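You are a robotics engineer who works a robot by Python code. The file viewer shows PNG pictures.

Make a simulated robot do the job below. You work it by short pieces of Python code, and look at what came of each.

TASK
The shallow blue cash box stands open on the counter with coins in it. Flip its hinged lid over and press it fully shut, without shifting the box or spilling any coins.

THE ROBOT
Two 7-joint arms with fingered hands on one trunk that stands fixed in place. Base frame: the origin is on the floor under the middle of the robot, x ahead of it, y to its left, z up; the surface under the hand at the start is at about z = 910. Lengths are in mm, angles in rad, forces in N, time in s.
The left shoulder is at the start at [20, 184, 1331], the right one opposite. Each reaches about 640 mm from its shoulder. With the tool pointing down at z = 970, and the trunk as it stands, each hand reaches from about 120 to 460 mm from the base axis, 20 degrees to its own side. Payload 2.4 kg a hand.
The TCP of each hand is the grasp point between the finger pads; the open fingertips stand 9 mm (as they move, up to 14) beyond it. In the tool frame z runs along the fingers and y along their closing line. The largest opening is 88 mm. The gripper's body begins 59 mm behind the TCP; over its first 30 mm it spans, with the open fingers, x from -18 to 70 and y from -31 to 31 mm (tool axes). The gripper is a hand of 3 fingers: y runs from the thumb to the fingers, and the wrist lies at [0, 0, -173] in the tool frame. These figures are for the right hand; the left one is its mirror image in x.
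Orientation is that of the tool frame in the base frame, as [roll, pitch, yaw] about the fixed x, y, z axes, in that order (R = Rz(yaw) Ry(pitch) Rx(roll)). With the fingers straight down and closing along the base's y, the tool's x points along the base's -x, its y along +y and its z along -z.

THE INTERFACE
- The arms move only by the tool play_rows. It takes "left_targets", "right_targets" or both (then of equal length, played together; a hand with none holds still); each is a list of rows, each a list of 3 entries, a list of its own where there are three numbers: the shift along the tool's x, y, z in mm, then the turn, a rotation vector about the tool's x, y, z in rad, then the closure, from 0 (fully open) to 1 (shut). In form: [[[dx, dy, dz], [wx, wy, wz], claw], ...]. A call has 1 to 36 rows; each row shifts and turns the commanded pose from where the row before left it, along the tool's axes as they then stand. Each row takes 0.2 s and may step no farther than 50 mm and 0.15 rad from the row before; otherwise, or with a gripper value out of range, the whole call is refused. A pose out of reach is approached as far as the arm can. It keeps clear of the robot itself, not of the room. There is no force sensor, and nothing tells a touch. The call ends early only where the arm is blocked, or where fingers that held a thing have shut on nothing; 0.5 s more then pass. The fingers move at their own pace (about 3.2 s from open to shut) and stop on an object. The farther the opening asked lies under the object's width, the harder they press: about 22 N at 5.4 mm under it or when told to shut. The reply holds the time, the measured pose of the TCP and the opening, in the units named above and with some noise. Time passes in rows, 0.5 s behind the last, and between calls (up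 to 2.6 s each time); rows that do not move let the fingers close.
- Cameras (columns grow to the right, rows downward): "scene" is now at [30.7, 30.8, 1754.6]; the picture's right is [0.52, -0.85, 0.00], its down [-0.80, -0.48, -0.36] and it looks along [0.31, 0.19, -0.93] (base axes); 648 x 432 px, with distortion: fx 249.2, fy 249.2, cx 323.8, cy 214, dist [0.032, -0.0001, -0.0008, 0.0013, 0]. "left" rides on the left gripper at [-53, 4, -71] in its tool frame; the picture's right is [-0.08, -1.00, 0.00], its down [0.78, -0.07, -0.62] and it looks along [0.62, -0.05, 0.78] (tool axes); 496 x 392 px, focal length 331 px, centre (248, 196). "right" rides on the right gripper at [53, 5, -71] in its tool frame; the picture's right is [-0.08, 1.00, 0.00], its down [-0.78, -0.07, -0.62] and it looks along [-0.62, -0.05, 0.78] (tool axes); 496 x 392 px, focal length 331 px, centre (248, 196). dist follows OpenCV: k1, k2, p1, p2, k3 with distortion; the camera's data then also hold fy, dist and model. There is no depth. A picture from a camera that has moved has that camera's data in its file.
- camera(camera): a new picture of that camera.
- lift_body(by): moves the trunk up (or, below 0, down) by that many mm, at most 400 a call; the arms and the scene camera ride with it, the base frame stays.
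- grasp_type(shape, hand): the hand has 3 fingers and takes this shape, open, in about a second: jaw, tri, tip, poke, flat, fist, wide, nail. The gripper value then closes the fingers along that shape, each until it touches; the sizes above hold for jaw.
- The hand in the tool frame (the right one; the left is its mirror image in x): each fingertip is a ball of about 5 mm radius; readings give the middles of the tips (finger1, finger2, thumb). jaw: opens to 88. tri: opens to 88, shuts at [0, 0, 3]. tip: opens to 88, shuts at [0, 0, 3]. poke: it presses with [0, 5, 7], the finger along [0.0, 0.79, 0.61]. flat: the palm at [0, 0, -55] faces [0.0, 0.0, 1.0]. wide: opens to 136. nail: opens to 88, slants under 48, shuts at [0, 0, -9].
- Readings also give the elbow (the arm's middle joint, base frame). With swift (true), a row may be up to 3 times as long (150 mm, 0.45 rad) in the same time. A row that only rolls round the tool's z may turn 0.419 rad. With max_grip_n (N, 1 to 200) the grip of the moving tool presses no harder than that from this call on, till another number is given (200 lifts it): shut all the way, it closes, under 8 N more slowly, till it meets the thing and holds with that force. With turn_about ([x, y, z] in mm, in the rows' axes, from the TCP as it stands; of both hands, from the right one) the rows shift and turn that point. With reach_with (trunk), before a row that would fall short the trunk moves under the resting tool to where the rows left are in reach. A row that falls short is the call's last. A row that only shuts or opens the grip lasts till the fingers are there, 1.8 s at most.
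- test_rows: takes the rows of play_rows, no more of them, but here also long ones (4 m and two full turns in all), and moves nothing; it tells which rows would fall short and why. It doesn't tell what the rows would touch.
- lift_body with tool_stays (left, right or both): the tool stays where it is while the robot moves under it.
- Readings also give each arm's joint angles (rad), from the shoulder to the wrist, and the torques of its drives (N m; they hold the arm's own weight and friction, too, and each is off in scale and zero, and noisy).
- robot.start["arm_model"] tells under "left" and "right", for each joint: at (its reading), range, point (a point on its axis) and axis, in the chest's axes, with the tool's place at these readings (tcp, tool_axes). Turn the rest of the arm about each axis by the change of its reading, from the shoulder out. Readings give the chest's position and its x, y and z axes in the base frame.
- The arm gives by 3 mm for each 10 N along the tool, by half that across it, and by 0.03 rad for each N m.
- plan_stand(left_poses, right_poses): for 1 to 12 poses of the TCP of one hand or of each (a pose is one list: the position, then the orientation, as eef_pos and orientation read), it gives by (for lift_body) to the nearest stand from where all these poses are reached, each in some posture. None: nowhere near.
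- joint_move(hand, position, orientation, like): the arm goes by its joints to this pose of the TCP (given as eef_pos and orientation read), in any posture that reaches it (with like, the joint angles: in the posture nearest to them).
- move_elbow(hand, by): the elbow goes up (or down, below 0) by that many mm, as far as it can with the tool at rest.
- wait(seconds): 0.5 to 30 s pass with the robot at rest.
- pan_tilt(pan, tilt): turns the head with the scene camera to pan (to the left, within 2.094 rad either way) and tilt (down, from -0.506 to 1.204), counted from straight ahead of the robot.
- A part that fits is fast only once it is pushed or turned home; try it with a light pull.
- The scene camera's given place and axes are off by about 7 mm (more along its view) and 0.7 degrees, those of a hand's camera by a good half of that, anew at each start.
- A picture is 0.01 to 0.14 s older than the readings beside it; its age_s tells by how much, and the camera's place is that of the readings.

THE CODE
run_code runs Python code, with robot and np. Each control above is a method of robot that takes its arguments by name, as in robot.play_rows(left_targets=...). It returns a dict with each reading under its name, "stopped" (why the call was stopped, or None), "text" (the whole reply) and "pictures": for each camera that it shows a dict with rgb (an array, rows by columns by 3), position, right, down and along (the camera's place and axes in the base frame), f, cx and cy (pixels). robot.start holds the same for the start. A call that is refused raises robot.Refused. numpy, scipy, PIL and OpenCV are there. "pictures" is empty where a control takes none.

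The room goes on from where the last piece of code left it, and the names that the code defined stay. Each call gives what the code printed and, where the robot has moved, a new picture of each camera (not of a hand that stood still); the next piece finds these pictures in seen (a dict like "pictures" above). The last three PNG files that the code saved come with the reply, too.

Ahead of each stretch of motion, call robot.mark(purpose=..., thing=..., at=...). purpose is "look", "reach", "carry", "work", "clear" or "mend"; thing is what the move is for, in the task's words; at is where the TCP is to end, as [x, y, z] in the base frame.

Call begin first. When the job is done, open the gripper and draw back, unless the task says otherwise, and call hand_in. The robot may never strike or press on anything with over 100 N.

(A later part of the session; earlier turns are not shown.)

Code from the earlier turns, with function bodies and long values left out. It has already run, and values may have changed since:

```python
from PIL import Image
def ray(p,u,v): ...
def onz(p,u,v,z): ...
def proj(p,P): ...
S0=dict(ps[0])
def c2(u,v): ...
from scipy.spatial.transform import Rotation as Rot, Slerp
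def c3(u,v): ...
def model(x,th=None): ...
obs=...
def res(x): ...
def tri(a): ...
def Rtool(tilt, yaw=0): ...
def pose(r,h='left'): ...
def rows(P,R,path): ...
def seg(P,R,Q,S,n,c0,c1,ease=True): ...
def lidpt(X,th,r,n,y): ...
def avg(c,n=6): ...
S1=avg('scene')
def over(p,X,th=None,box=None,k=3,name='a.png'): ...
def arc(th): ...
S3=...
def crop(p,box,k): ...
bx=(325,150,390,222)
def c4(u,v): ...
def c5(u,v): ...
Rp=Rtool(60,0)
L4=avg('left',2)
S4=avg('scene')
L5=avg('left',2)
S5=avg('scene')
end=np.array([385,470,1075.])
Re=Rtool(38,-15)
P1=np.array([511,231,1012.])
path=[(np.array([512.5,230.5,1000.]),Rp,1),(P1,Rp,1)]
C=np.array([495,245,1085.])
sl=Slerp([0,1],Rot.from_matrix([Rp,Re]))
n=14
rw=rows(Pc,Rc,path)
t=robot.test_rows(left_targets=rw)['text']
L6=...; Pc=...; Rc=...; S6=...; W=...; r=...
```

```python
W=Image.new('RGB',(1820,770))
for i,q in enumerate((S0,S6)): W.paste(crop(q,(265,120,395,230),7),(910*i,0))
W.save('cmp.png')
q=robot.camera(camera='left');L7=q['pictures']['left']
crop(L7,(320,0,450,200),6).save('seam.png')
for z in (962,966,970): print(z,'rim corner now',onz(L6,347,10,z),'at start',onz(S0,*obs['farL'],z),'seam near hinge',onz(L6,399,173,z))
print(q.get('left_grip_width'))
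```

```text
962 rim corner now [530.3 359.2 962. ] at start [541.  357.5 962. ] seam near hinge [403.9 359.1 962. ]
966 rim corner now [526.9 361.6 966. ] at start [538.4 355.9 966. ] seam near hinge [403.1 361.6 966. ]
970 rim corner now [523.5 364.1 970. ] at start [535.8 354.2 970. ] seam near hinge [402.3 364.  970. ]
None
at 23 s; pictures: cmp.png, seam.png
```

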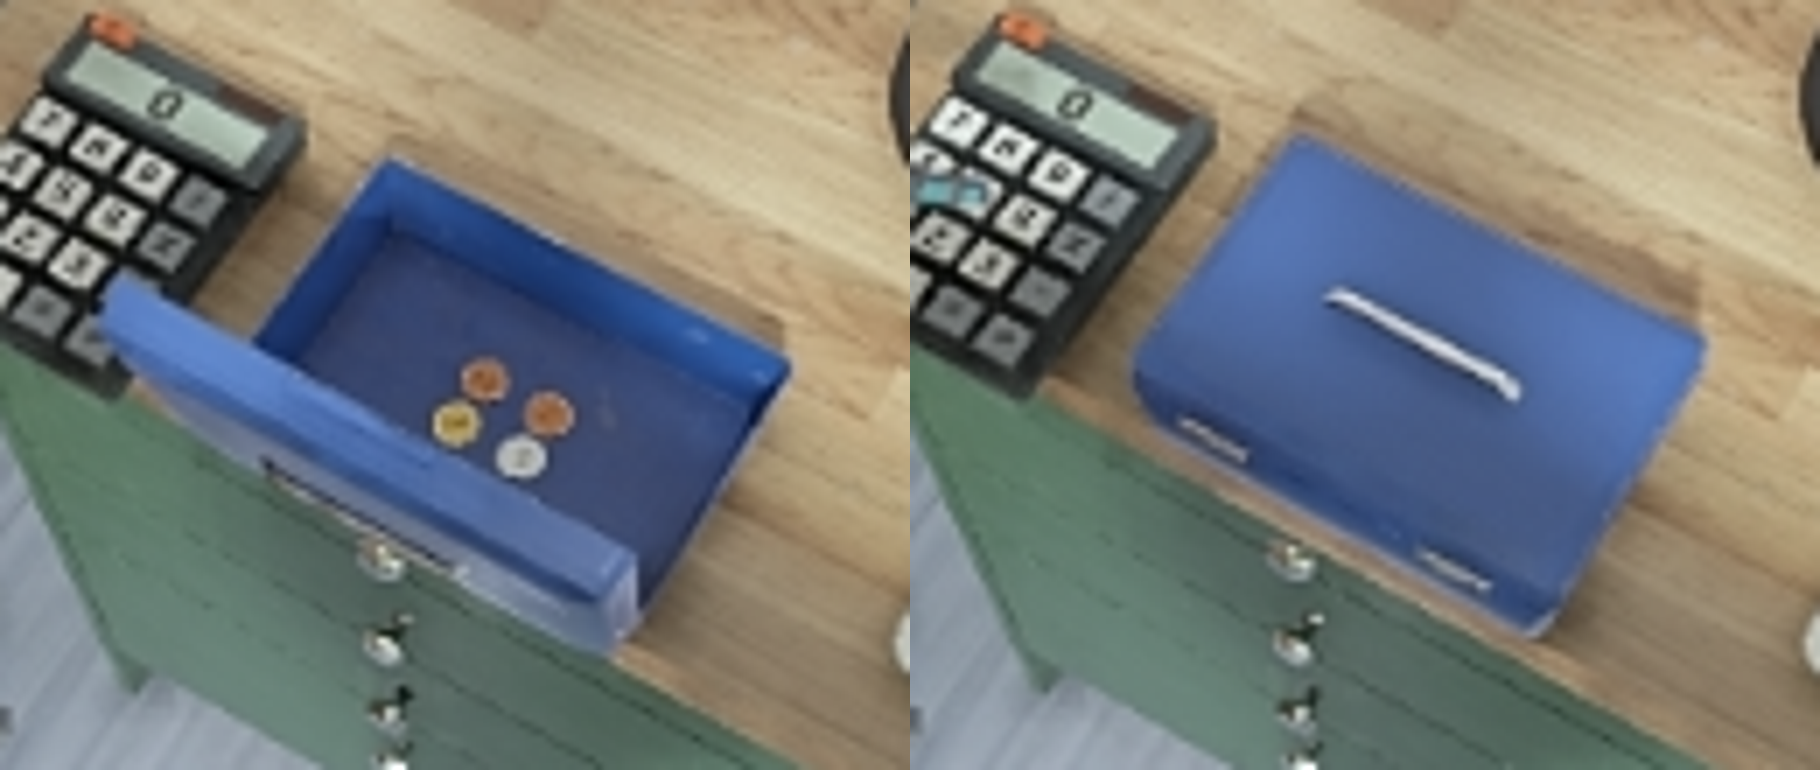

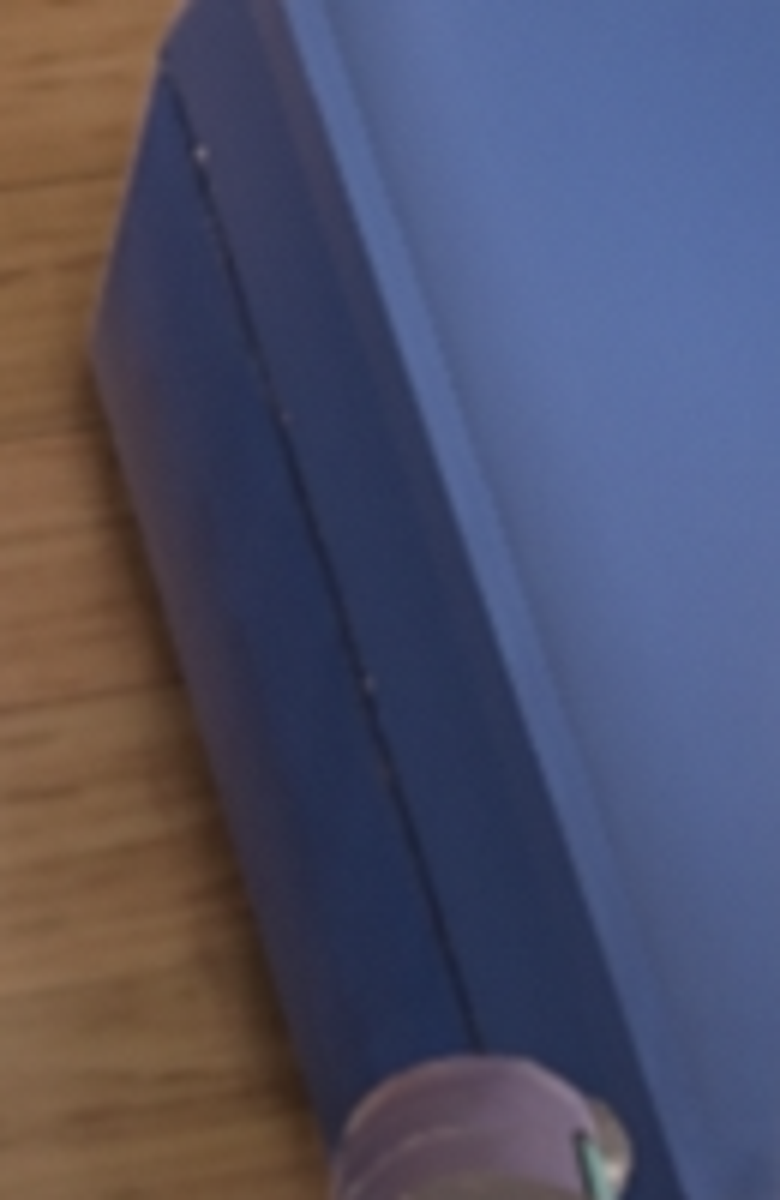

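Request:
hand_in()

```text
Handed in.
```

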